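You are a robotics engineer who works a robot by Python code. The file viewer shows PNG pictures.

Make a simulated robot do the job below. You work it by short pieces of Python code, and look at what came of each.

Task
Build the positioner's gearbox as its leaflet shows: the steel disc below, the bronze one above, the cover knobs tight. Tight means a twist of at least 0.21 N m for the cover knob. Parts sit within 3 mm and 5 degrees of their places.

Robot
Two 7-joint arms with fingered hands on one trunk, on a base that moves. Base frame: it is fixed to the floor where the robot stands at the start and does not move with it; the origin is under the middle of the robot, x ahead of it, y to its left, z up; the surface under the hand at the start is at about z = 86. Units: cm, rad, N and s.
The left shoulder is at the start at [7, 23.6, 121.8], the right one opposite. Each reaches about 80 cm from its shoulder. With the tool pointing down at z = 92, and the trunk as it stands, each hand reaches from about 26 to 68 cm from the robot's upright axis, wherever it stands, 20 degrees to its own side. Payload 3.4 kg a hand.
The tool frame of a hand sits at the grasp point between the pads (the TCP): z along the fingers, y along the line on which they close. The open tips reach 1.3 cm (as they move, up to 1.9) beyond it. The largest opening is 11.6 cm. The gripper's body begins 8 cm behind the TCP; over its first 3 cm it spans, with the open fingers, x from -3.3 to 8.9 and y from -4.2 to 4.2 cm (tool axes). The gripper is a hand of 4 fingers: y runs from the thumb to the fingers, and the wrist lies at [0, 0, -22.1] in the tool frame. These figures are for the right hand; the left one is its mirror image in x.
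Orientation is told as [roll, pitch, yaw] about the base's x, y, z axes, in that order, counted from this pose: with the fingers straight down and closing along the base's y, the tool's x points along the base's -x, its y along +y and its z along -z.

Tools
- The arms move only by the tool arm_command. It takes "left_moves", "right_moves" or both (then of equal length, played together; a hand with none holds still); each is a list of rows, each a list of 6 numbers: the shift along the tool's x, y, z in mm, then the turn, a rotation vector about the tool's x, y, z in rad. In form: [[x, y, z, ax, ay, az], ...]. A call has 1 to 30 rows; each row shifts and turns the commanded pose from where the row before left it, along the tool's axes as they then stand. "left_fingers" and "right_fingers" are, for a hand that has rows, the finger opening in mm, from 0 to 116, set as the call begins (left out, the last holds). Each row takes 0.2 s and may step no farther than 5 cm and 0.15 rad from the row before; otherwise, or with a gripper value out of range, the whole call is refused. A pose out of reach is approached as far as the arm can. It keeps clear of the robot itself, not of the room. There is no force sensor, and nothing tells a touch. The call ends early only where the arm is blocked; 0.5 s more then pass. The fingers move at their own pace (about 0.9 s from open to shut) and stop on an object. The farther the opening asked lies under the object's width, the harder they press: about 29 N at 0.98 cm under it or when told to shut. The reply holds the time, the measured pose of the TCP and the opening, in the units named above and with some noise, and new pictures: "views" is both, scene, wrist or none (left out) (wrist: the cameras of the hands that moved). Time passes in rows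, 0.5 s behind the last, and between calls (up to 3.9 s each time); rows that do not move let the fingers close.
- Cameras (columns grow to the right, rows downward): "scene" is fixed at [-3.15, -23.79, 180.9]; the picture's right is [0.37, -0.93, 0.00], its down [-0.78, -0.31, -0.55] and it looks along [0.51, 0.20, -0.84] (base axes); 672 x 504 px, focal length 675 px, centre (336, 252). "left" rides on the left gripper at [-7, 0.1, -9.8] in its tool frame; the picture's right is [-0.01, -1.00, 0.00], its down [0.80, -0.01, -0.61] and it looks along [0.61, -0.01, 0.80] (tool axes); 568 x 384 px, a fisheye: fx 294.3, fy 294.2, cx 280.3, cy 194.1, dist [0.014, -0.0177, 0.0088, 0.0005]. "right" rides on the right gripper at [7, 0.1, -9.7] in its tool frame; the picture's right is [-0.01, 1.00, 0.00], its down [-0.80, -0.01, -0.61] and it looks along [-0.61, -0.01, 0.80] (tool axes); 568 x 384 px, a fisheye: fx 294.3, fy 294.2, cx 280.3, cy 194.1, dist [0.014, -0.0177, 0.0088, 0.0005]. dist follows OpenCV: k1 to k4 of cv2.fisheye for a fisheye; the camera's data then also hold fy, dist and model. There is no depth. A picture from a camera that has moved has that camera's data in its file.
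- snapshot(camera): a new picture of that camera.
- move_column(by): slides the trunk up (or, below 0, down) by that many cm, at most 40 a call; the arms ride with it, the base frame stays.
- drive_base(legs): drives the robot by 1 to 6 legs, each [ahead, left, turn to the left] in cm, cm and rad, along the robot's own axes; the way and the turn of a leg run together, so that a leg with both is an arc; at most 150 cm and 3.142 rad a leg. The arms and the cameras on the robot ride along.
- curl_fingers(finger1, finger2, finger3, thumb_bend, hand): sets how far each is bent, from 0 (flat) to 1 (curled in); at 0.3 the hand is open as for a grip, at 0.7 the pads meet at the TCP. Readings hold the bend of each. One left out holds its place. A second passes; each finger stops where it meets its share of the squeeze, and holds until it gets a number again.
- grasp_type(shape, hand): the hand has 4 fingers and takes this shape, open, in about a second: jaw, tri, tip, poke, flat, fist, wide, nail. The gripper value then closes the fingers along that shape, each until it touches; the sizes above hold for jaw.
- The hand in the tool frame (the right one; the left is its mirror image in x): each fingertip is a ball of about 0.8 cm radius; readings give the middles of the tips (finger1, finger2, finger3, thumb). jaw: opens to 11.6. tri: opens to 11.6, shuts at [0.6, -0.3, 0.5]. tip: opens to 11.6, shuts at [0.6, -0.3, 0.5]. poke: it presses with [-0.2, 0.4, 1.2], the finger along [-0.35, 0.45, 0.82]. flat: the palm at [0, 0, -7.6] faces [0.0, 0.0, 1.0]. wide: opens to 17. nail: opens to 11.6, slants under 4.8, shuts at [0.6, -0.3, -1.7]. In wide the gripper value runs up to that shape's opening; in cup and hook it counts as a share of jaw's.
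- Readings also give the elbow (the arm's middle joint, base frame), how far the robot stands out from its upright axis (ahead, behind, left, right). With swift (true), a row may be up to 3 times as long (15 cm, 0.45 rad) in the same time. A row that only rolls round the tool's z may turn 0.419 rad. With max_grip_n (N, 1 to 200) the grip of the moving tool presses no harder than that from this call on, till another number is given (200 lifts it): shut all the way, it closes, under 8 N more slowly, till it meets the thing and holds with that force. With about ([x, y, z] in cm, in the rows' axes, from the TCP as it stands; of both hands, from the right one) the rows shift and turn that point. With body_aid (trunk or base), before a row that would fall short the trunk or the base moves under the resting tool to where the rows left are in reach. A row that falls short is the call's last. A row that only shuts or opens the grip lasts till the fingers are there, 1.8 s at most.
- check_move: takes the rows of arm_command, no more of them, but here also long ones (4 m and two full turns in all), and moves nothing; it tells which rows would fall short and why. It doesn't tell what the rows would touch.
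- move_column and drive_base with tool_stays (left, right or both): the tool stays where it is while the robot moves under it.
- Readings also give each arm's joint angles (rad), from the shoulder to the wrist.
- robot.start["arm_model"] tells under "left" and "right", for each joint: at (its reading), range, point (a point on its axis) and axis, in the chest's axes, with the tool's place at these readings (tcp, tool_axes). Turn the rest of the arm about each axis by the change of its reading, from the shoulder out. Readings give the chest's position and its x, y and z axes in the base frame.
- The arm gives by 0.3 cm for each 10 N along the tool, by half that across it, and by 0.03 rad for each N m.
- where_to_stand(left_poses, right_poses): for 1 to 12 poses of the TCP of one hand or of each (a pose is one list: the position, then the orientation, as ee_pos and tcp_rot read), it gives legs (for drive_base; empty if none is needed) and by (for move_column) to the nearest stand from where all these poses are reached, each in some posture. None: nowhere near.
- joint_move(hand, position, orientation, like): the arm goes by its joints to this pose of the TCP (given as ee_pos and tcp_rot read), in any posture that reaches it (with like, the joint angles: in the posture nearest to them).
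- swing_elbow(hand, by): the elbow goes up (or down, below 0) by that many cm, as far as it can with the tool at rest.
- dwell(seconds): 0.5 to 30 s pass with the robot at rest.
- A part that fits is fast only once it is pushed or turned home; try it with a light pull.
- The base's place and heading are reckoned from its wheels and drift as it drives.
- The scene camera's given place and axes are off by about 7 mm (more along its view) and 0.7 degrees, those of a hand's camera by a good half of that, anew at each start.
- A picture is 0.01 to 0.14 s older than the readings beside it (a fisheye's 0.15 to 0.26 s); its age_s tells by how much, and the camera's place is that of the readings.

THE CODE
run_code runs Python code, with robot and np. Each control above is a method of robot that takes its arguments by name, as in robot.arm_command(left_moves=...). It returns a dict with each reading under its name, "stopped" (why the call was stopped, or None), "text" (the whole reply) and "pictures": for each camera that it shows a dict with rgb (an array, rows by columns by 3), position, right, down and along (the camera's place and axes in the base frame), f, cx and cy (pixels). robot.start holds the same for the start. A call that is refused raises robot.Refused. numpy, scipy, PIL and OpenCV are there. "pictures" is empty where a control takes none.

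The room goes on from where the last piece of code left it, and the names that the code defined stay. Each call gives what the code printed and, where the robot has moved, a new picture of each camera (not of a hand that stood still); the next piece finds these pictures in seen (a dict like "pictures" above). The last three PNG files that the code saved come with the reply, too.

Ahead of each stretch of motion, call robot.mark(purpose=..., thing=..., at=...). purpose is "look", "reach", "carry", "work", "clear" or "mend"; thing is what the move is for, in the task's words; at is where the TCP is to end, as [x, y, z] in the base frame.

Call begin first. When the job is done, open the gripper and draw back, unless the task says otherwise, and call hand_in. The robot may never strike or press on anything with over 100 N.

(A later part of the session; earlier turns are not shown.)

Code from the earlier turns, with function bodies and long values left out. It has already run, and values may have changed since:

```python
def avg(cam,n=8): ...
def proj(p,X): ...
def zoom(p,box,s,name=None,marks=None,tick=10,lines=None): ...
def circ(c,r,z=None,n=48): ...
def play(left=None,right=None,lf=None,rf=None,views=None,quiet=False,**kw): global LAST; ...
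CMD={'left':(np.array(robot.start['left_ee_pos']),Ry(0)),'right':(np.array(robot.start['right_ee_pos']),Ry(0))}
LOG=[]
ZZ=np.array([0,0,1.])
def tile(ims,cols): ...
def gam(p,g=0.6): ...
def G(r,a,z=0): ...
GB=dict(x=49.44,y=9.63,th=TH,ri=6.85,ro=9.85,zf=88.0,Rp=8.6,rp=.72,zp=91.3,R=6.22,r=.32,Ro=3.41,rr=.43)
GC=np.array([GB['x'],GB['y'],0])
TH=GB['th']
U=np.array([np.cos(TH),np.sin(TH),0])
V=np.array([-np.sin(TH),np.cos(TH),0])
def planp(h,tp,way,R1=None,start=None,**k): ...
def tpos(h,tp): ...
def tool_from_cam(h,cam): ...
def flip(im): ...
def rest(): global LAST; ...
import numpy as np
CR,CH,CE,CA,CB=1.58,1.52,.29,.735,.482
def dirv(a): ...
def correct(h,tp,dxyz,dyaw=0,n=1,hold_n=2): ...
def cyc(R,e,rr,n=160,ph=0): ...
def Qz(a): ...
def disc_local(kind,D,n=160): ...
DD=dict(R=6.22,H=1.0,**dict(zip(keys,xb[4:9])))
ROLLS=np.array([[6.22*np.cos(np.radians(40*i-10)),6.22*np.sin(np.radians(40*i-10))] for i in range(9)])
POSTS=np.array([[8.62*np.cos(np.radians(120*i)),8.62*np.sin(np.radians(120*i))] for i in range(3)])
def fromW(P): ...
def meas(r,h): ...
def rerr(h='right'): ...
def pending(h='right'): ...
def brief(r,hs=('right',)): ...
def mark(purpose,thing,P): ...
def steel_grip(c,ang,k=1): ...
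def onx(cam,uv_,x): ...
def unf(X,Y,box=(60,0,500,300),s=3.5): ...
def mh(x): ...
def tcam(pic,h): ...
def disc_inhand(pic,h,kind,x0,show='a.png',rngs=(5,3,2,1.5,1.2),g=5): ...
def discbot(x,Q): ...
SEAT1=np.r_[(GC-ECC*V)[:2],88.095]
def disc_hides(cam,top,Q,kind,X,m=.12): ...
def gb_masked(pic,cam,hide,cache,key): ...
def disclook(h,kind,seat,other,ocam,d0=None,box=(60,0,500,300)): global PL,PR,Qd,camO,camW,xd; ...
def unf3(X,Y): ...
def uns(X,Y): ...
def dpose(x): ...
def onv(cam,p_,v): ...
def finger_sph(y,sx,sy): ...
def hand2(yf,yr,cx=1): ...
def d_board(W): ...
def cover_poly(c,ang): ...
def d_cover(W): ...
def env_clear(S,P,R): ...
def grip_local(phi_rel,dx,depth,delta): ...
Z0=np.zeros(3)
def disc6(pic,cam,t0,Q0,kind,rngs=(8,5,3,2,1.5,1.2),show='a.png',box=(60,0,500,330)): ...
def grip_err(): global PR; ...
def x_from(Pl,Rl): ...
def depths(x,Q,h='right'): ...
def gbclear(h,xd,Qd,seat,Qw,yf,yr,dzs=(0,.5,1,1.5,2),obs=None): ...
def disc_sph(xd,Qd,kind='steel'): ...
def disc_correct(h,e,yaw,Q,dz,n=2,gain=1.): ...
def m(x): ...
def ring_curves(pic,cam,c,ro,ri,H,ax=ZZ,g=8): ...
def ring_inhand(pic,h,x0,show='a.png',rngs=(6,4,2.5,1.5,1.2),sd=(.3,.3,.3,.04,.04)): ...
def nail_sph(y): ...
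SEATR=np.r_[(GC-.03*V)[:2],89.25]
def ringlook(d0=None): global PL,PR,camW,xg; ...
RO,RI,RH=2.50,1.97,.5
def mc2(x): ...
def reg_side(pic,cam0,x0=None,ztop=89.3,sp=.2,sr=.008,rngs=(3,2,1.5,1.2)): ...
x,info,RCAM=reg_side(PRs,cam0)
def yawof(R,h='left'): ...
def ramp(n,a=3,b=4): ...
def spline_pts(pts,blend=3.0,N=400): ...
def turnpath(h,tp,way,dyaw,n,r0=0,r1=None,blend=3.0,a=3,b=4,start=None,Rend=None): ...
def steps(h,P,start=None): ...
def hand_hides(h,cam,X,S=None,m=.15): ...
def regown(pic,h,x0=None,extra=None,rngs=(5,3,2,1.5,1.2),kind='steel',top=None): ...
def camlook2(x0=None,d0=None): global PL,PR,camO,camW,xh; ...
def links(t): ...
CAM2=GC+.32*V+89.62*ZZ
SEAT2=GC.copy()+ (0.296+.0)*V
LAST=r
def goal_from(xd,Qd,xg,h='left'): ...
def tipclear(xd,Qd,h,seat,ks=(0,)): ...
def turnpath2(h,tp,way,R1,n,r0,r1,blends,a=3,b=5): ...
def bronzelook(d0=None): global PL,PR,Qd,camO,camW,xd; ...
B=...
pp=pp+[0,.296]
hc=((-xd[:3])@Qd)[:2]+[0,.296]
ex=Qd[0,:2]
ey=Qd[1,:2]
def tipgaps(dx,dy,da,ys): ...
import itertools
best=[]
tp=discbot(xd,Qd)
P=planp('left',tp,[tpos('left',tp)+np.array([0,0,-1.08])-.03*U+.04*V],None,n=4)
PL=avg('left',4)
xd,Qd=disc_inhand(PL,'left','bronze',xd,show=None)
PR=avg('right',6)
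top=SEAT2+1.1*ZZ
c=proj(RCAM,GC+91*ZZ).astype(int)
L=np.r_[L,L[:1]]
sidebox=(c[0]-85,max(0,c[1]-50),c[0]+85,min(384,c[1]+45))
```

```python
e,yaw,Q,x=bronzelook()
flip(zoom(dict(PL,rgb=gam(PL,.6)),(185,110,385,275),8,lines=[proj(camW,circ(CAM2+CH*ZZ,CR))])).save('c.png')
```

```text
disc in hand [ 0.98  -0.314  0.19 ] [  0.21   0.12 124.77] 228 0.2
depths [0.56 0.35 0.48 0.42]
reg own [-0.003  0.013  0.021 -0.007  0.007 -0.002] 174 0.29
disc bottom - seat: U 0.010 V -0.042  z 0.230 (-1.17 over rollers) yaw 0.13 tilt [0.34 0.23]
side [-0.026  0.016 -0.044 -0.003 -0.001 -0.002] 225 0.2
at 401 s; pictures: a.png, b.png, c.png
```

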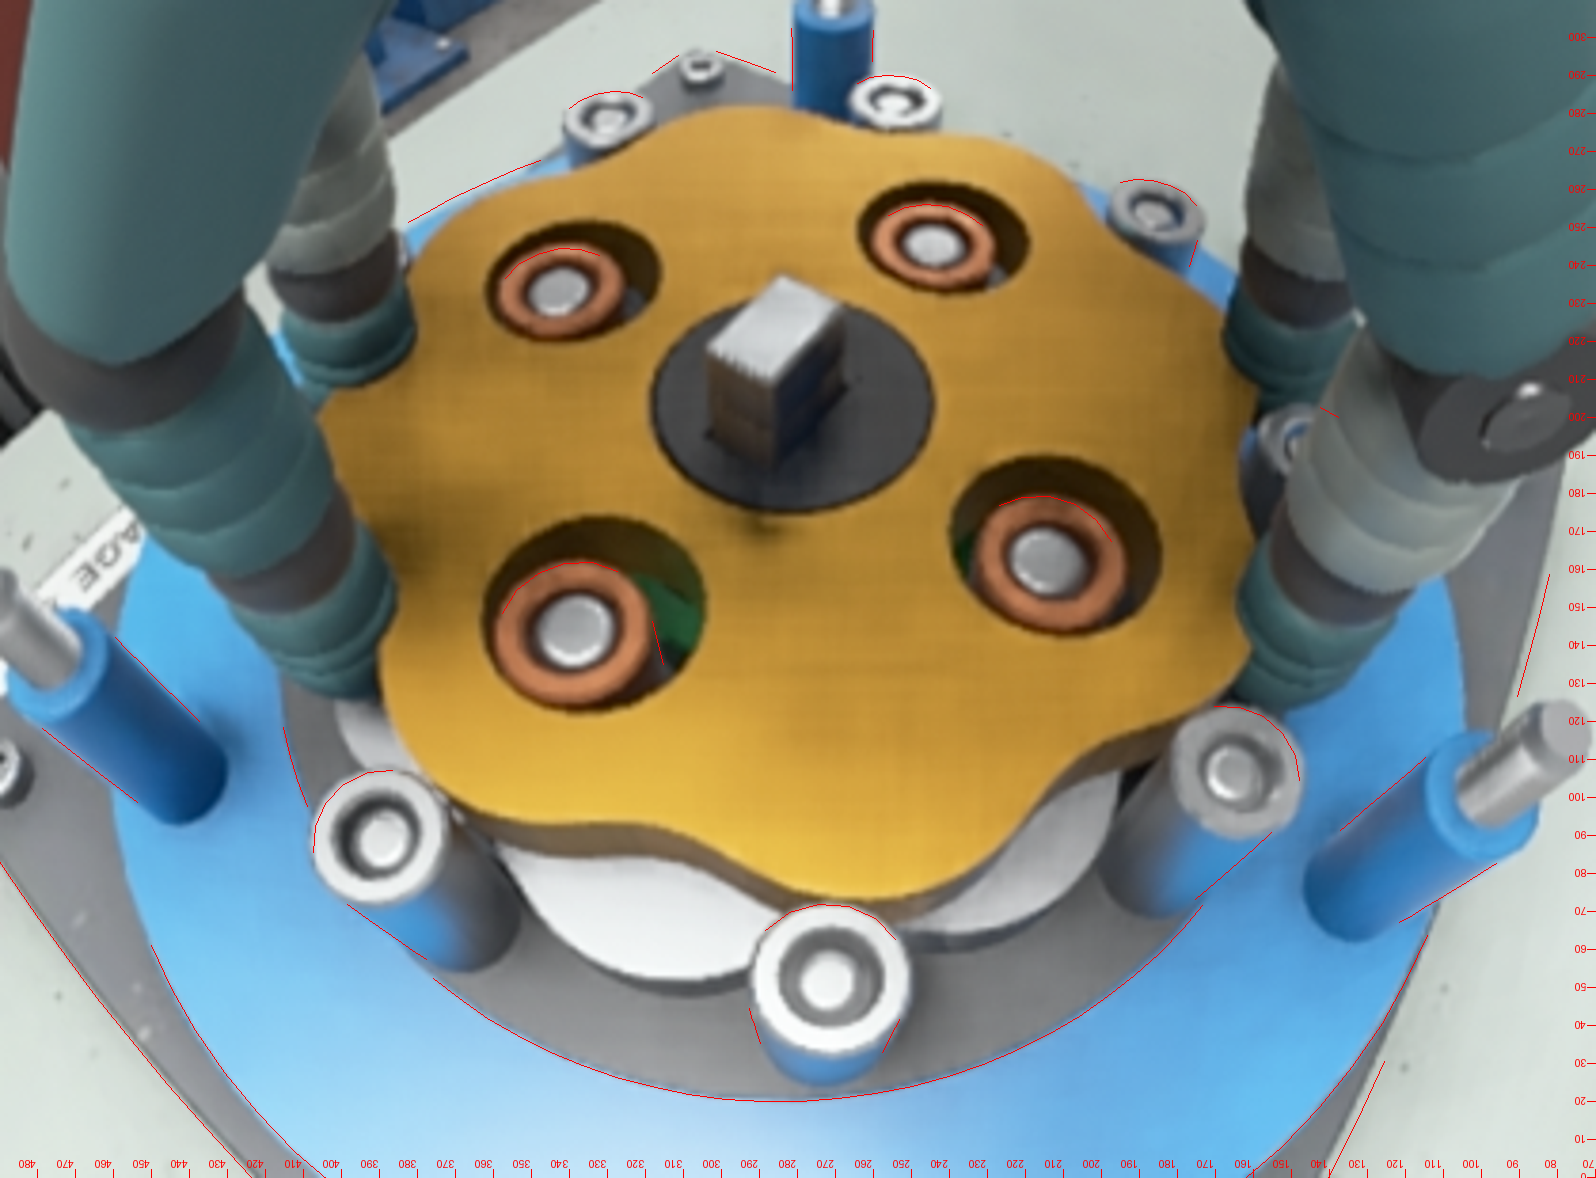

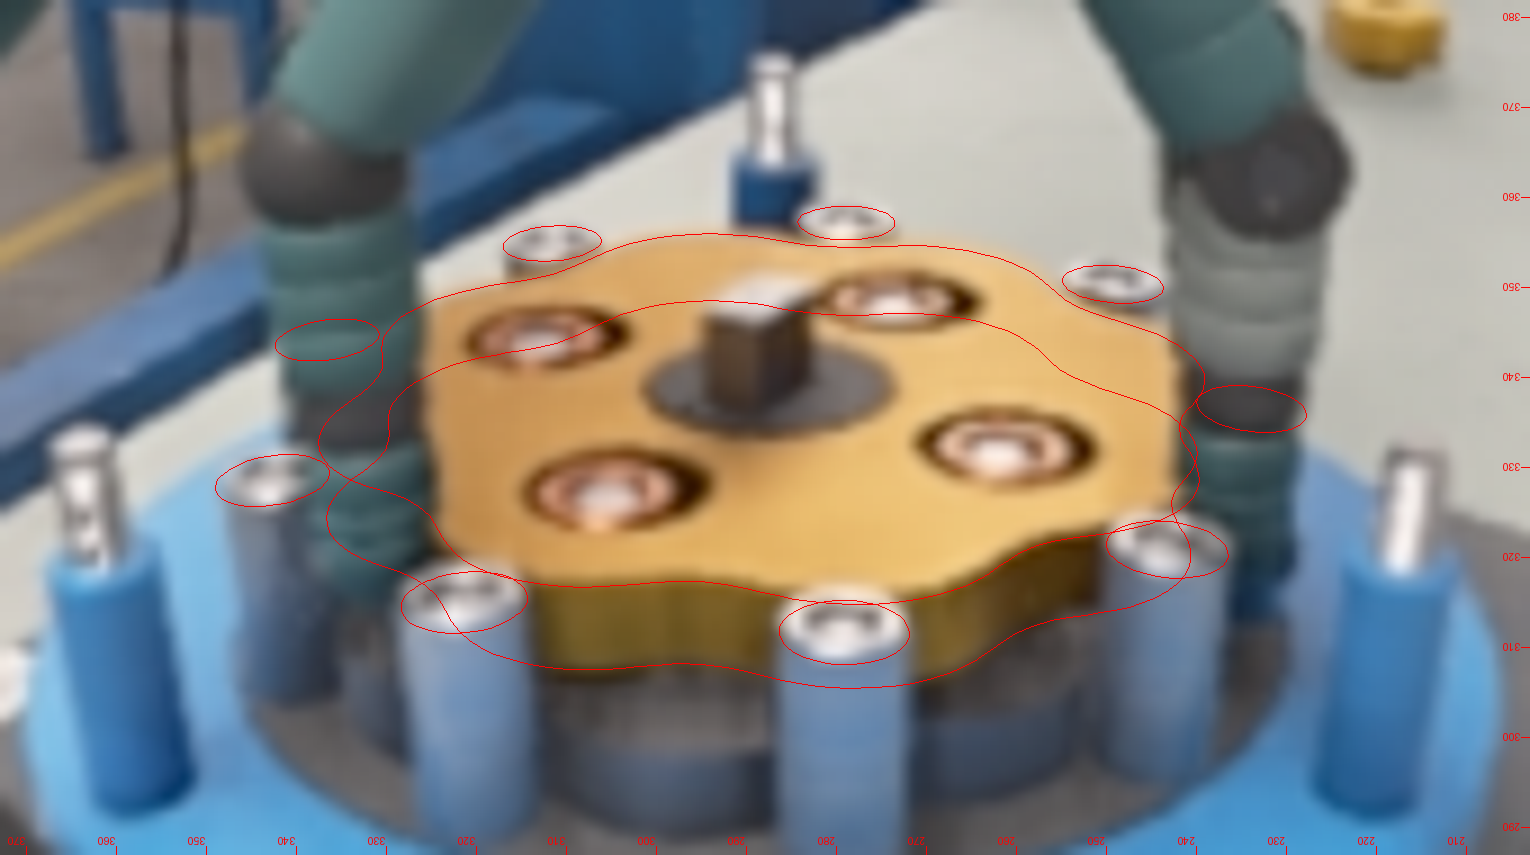

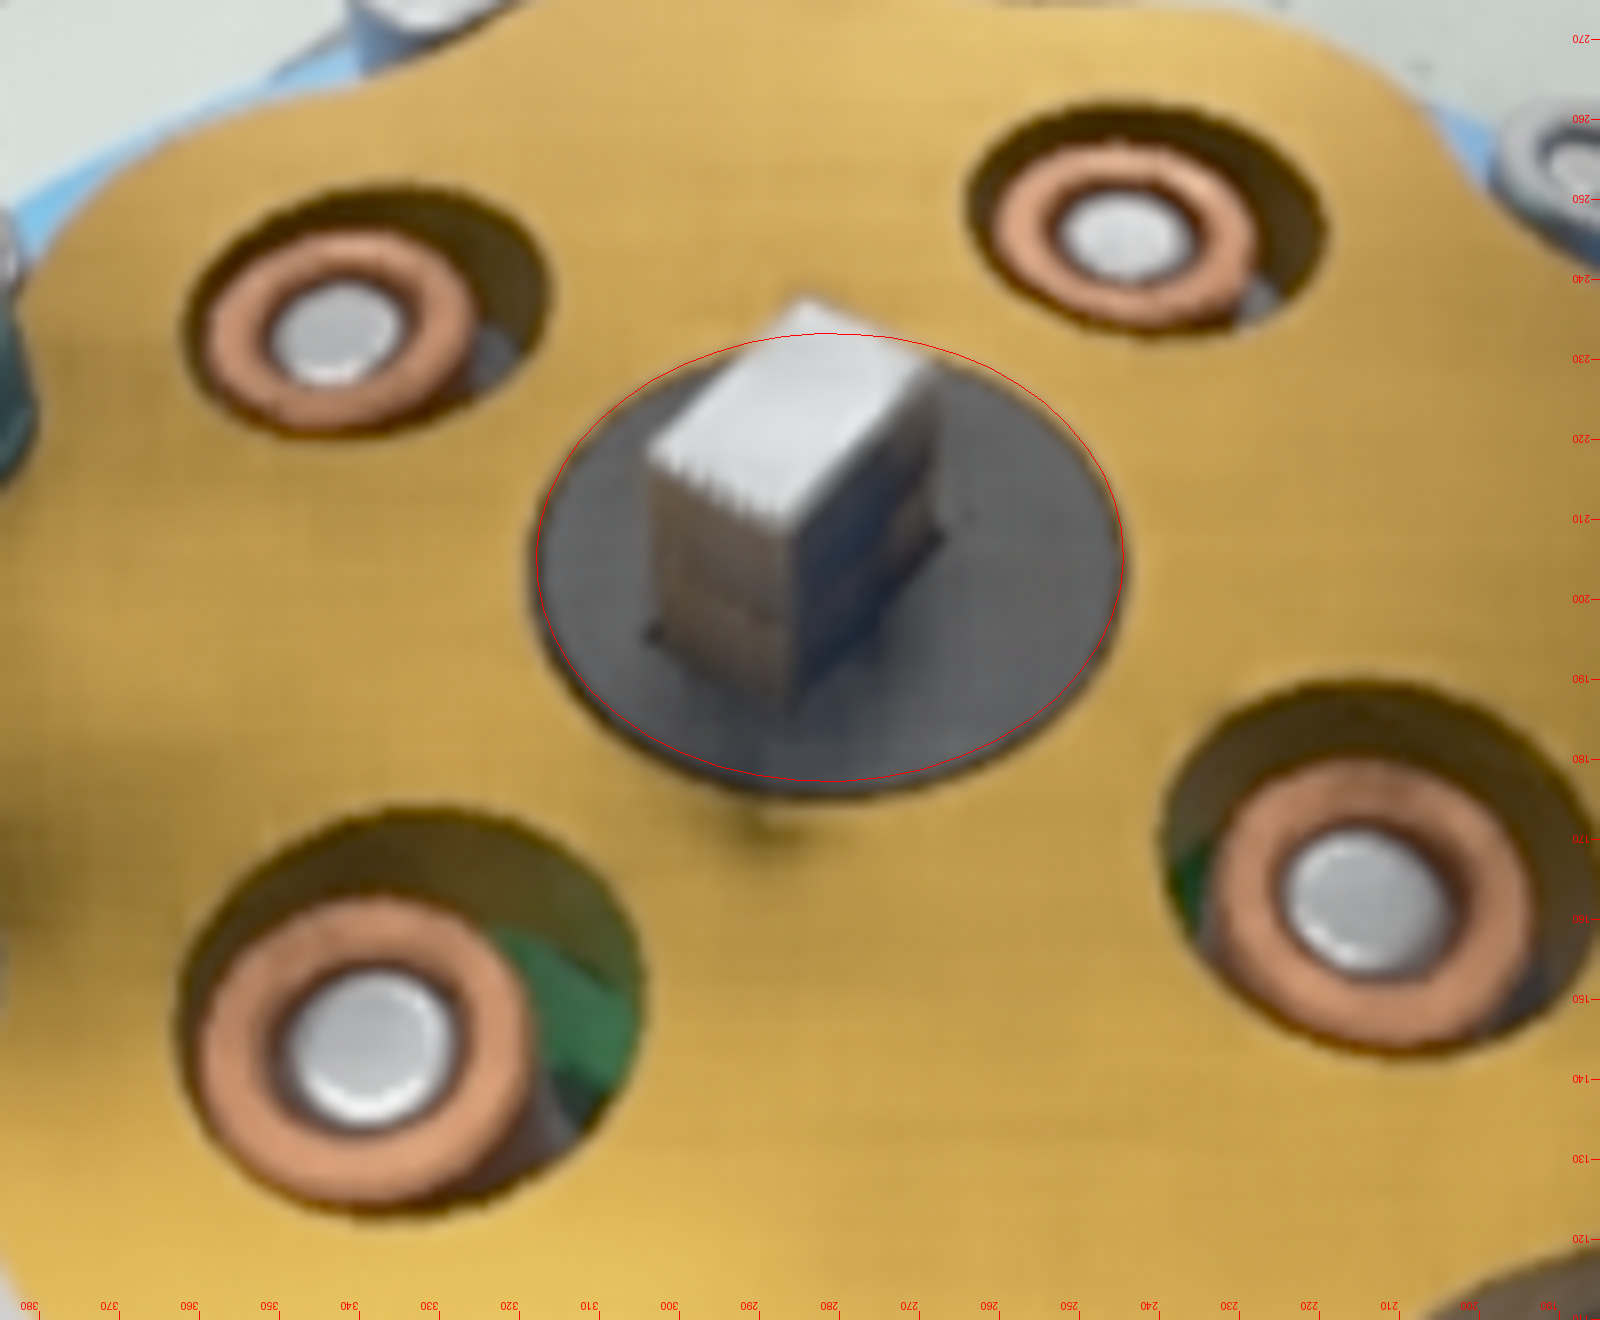

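```python
mark('clear','bronze disc',CMD['left'][0])
p,R=CMD['left']; R1=Qz(np.radians(5.8))@R; p1=p-.1*R[:,0]-.08*R[:,1]+np.array([0,0,.2])
P=planp('left',Z0,[p1],R1,n=3)
r=play(left=[(p+[0,0,.1],R),P[0],P[1]],lf=0,max_grip_n=1.5,quiet=True); print(r['left_fingertips'],rerr('left').round(2))
r=play(left=[P[2],P[2]],lf=117,quiet=True); rest(); brief(LAST,('left',))
xd[:3]+=[.1,.08,.0]; xd[5]+=np.radians(5.8)
PL=avg('left',4); xd,Qd=disc_inhand(PL,'left','bronze',xd,show=None,rngs=(10,7,5,3,2,1.5))
e,yaw,Q,x=bronzelook(); tipclear(xd,Qd,'left',SEAT2)
```

```text
[[-1.88, 5.67, 0.77], [1.85, 5.89, 0.42], [1.81, -5.73, 0.6], [-1.77, -5.66, 0.55]] [-0.02  0.51 -0.06]
left t=403.4 pos [50.08  8.92 91.13] err [-0.06  0.36 -0.09] [0.09 0.19 0.02] w 11.67 stopped None
   tips [[-1.89, 6.64, 0.48], [1.81, 6.61, 0.37], [1.91, -6.71, 0.42], [-1.86, -6.63, 0.4]] q [1.44, 0.251, -1.728, 1.892, -1.74, 1.415, -1.072]
disc in hand [ 1.009 -0.101  0.029] [ -0.02  -0.15 127.35] 263 0.25
disc in hand [ 1.01  -0.1    0.029] [ -0.01  -0.15 127.36] 254 0.23
depths [0.46 0.34 0.39 0.38]
reg own [-0.125 -0.062  0.006 -0.005  0.003  0.003] 175 0.26
disc bottom - seat: U 0.026 V -0.094  z 0.264 (-1.14 over rollers) yaw 3.54 tilt [ 0.3  -0.07]
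side [ 0.004 -0.011  0.    -0.003 -0.002 -0.002] 204 0.22
0 rollers [ 0.51  0.47  0.45 -0.2 ] posts [1.07 4.77 3.21 0.25] [  16.   46. -153. -120.]
at 403 s; pictures: scene, left, a.png, b.png
```

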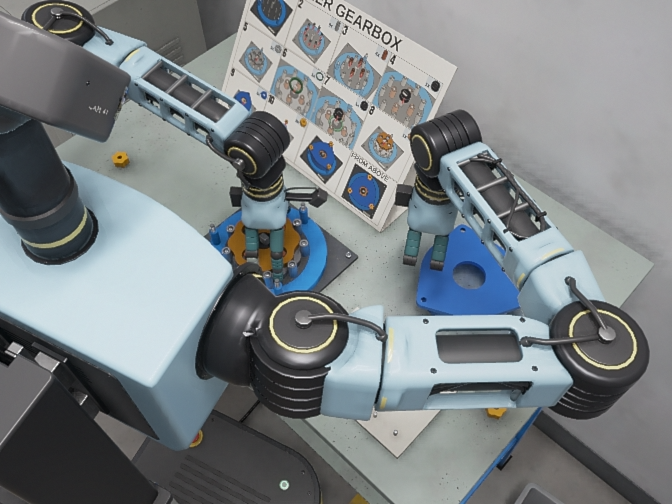

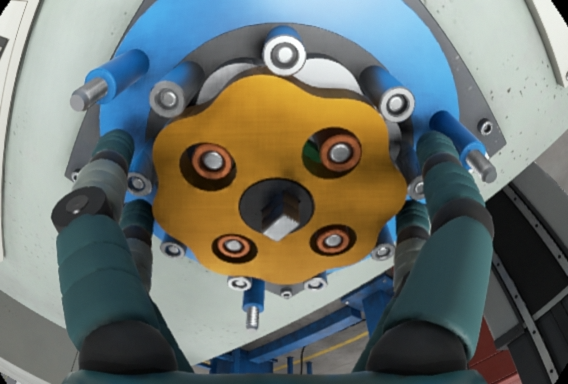

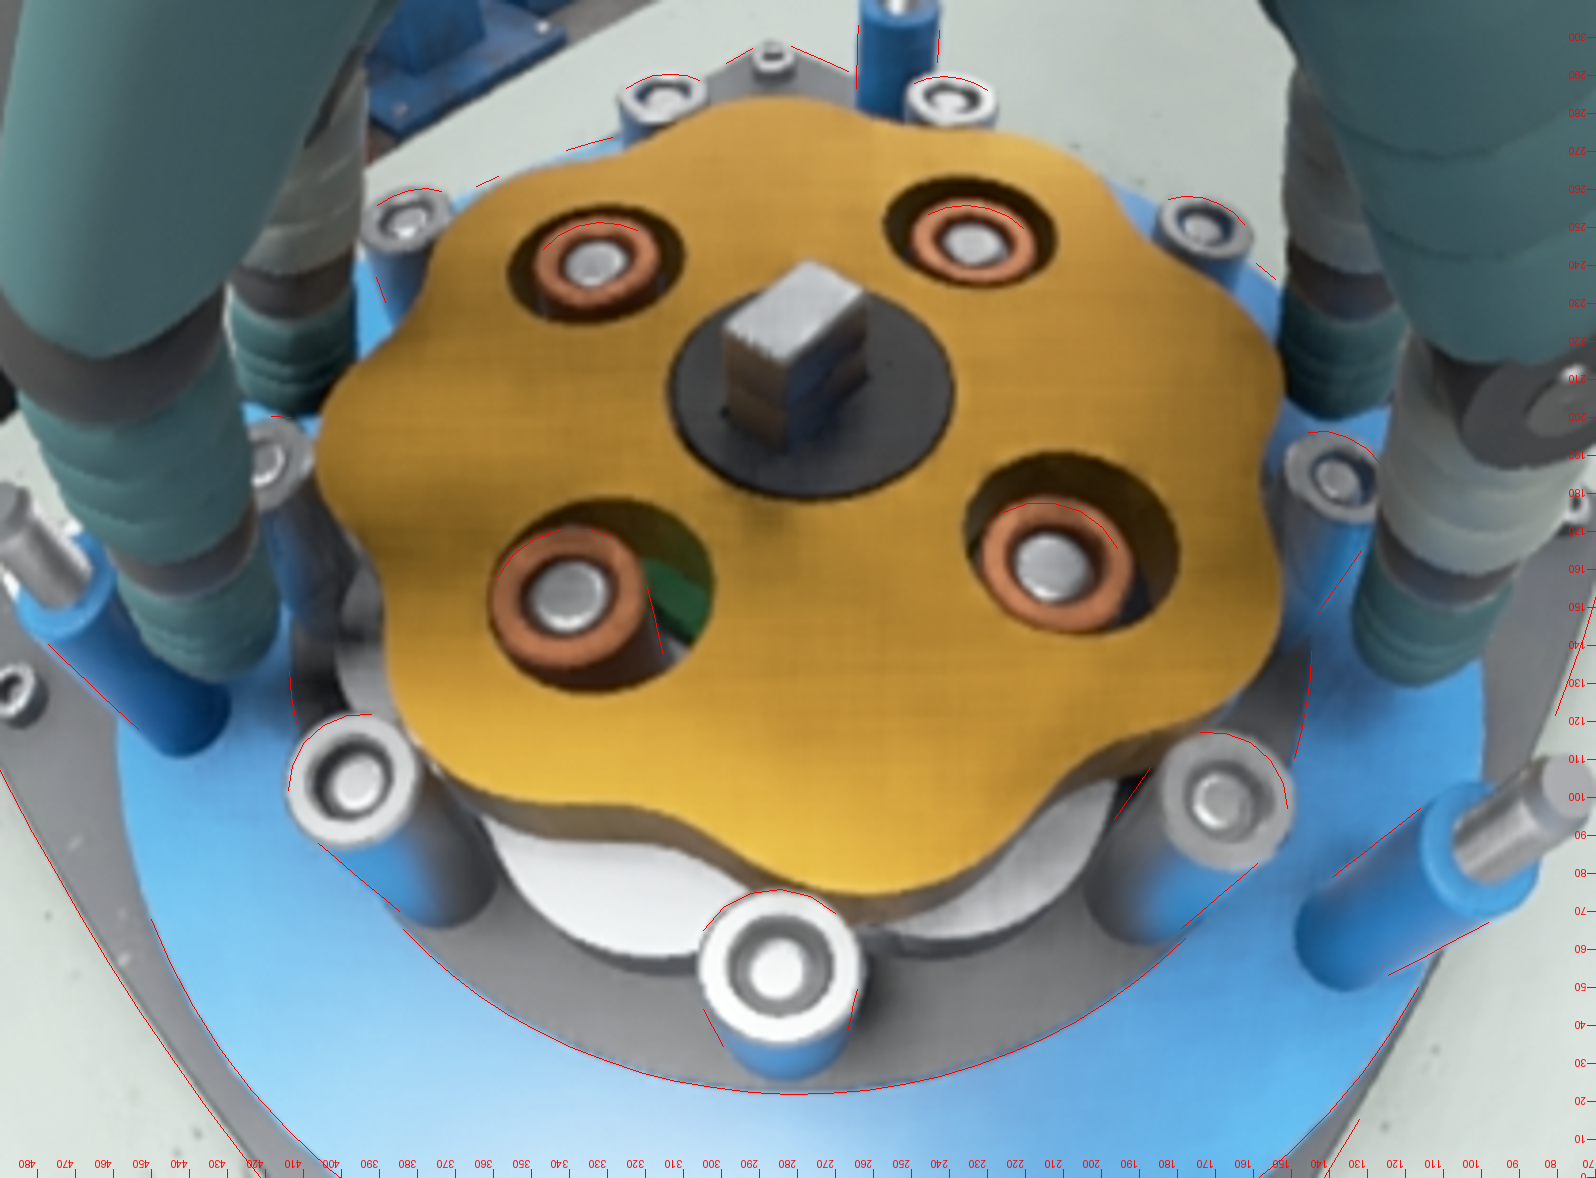

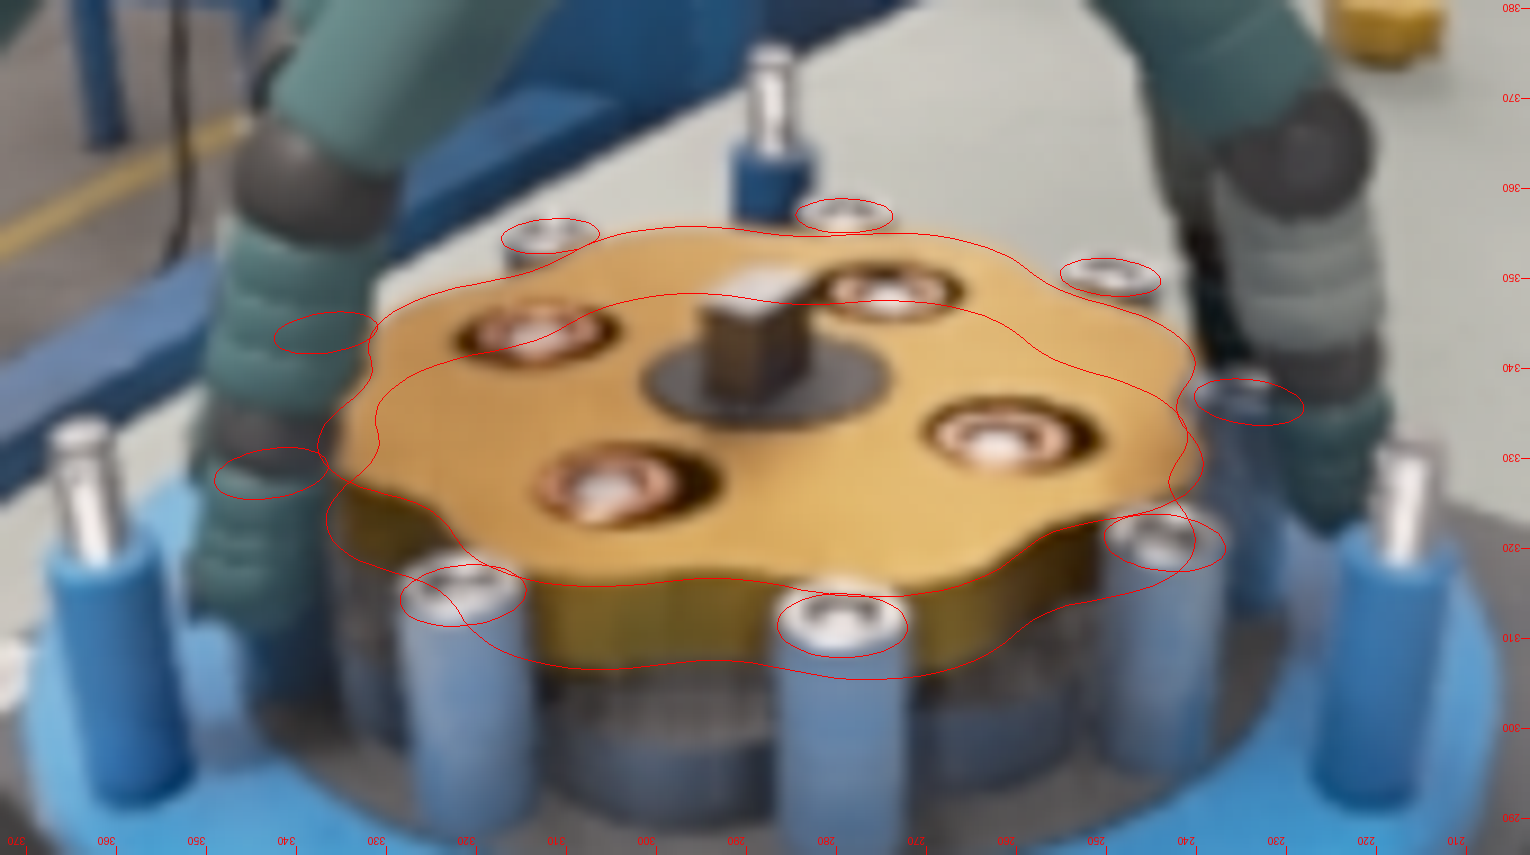

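```python
print(RO,RH,[ (k,globals()[k]) for k in ('RI','SEATR','xg','RING') if k in globals()])
PL8=avg('left',12); Pf,Rf=tool_from_cam('left',camW); top=Pf+Rf@xd[:3]; Q=Rf@Qd; print(top,(top-GC)@U,(top-GC)@V)
q=dict(PL8,rgb=gam(PL8,.45)); ims=[]
for k in (3,0):
    hcn=top+DD['Rh']*Q@dirv(k*np.pi/2); c=proj(camW,hcn-.5*ZZ).astype(int); bx=(c[0]-42,c[1]-36,c[0]+42,c[1]+40)
    ls=[proj(camW,circ(hcn,DD['rh'])),proj(camW,circ(hcn-1.1*ZZ,DD['rh']))]+[proj(camW,circ(np.r_[SEATR[:2],z],RO)) for z in(89.25,89.75,90.01)]
    ims+=[flip(zoom(q,bx,10,lines=ls)),flip(zoom(q,bx,10))]
tile(ims,2).save('a.png')
```

```text
2.5 0.5 [('RI', 1.97), ('SEATR', array([49.42529975,  9.58910224, 89.25      ])), ('xg', array([ 1.33      ,  0.        , -0.43      ,  0.        ,  0.        ,  2.26892803])), ('RING', array([ 69.39254703, -37.2760851 ,  86.18      ]))]
[49.54338683  9.78959542 91.11383725] 0.031345650217292305 0.20056349512712848
at 403 s; pictures: a.png
```

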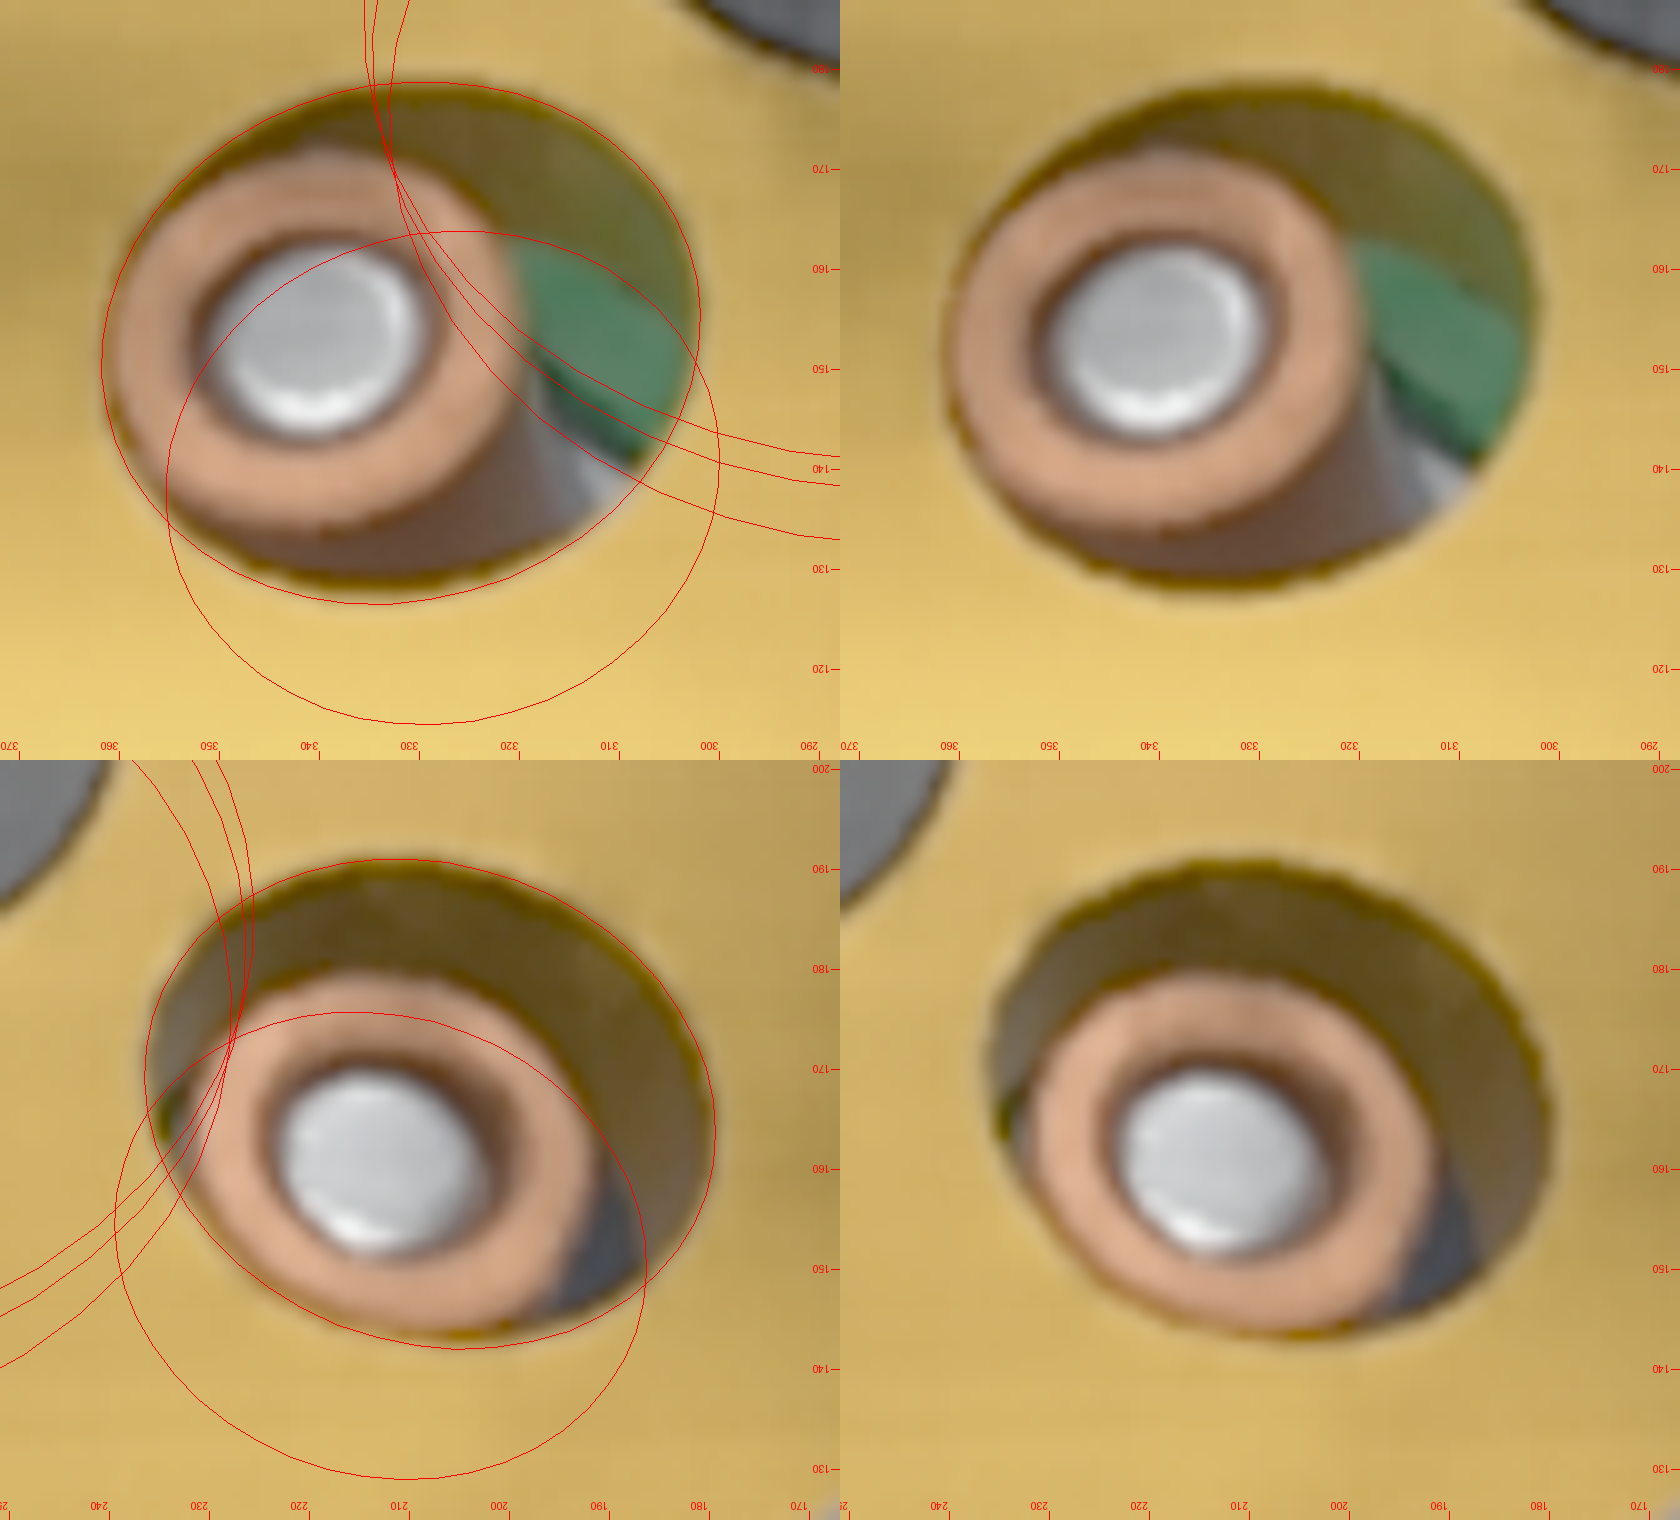

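```python
PR12=avg('right',16)
Ls=disc_local('steel',DD)[0][0]; Lb=disc_local('bronze',DD)[0][0]
def rimseg(L,c,ang,a0,a1):
    W=L@Qz(ang).T; a=np.degrees(np.arctan2(W@V,W@U))%360; s=(a>=a0)&(a<=a1); o=np.argsort(a[s]); return c+W[s][o]
st=SEAT1.copy(); st[2]=89.25
ls=[proj(camO,rimseg(Ls,np.r_[st[:2],z],TH,235,359)) for z in(88.15,89.25)]+[proj(camO,rimseg(Lb,np.r_[top[:2],z],TH+np.radians(3.54),235,359)) for z in(90.01,91.11)]
q=dict(PR12,rgb=gam(PR12,.5)); bx=(232,288,342,330)
tile([flip(zoom(q,bx,15,lines=ls)),flip(zoom(q,bx,15))],1).save('a.png')
ls=[proj(camW,rimseg(Ls,np.r_[st[:2],z],TH,255,359)) for z in(88.15,89.25)]+[proj(camW,rimseg(Lb,np.r_[top[:2],z],TH+np.radians(3.54),255,359)) for z in(90.01,91.11)]
q=dict(PL8,rgb=gam(PL8,.9)); bx=(180,40,390,125)
tile([flip(zoom(q,bx,8,lines=ls)),flip(zoom(q,bx,8))],1).save('b.png')
```

```text
at 403 s; pictures: a.png, b.png
```

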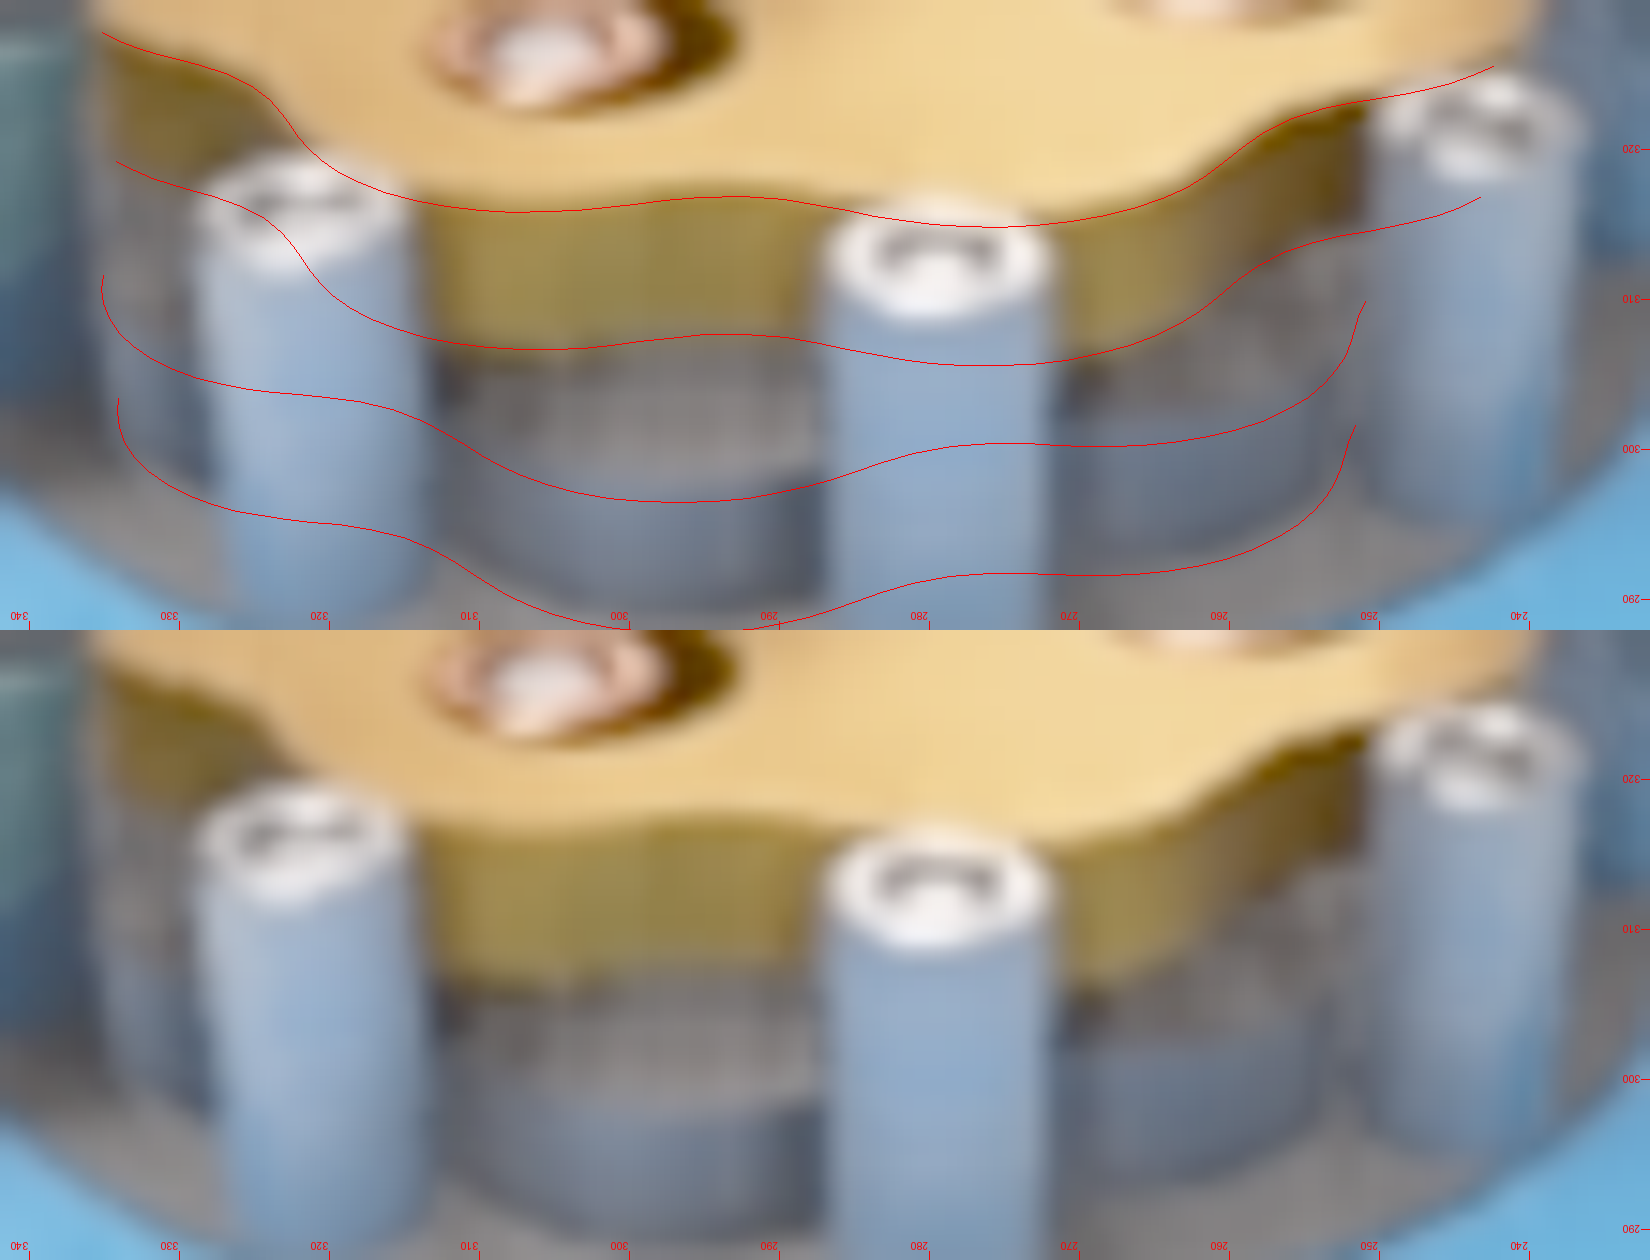

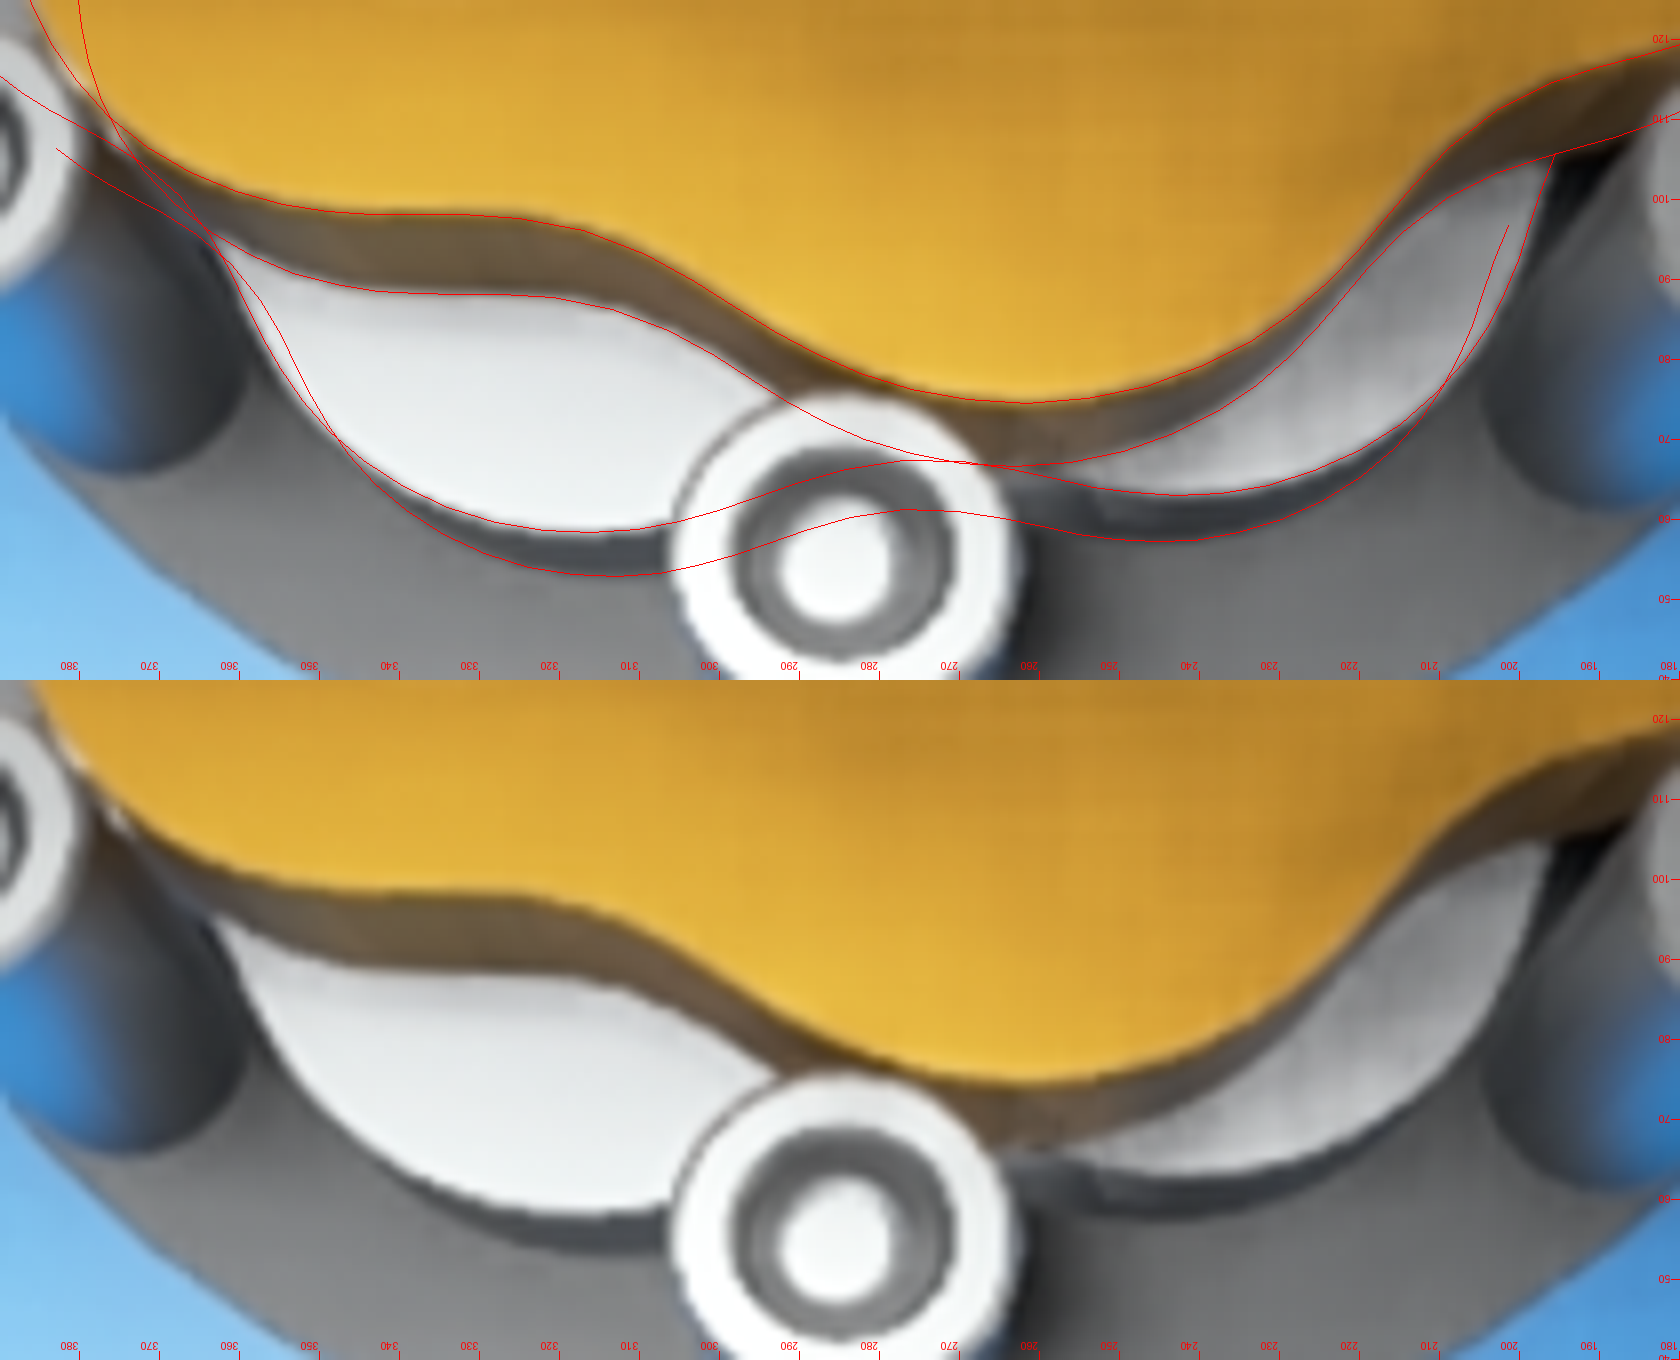

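```python
ls=[proj(camO,rimseg(Ls,np.r_[st[:2],z],TH,235,359)) for z in(88.1,88.35)]+[proj(camO,circ(G(6.22,a,z),.7)) for a in(270,310,350,230) for z in(88.095,91.15)]+[proj(camO,circ(G(8.62,a,z),.69)) for a in(0,240) for z in(88.095,91.3)]
q=dict(PR12,rgb=gam(PR12,.6)); bx=(205,268,372,335)
tile([flip(zoom(q,bx,10,lines=ls)),flip(zoom(q,bx,10))],1).save('a.png')
print(GB)
```

```text
{'x': np.float64(49.43690365182655), 'y': np.float64(9.616767189865563), 'th': np.float64(-0.3971555120359158), 'ri': np.float64(7.043020852617345), 'ro': np.float64(9.765769394521698), 'zf': np.float64(88.09457161659381), 'Rp': np.float64(8.618889855563495), 'rp': np.float64(0.6882313221366042), 'zp': 91.3, 'R': np.float64(6.218772603105013), 'r': np.float64(0.36039516259354504), 'Ro': np.float64(3.409472501748457), 'rr': np.float64(0.4612297523399097), 'pf': np.float64(10.457615438678319), 'pn': np.float64(-10.41882607036797), 'pl': np.float64(10.818425794257346), 'pr': np.float64(-10.847827221896459), 'zpl': 86.69}
at 403 s; pictures: a.png
```

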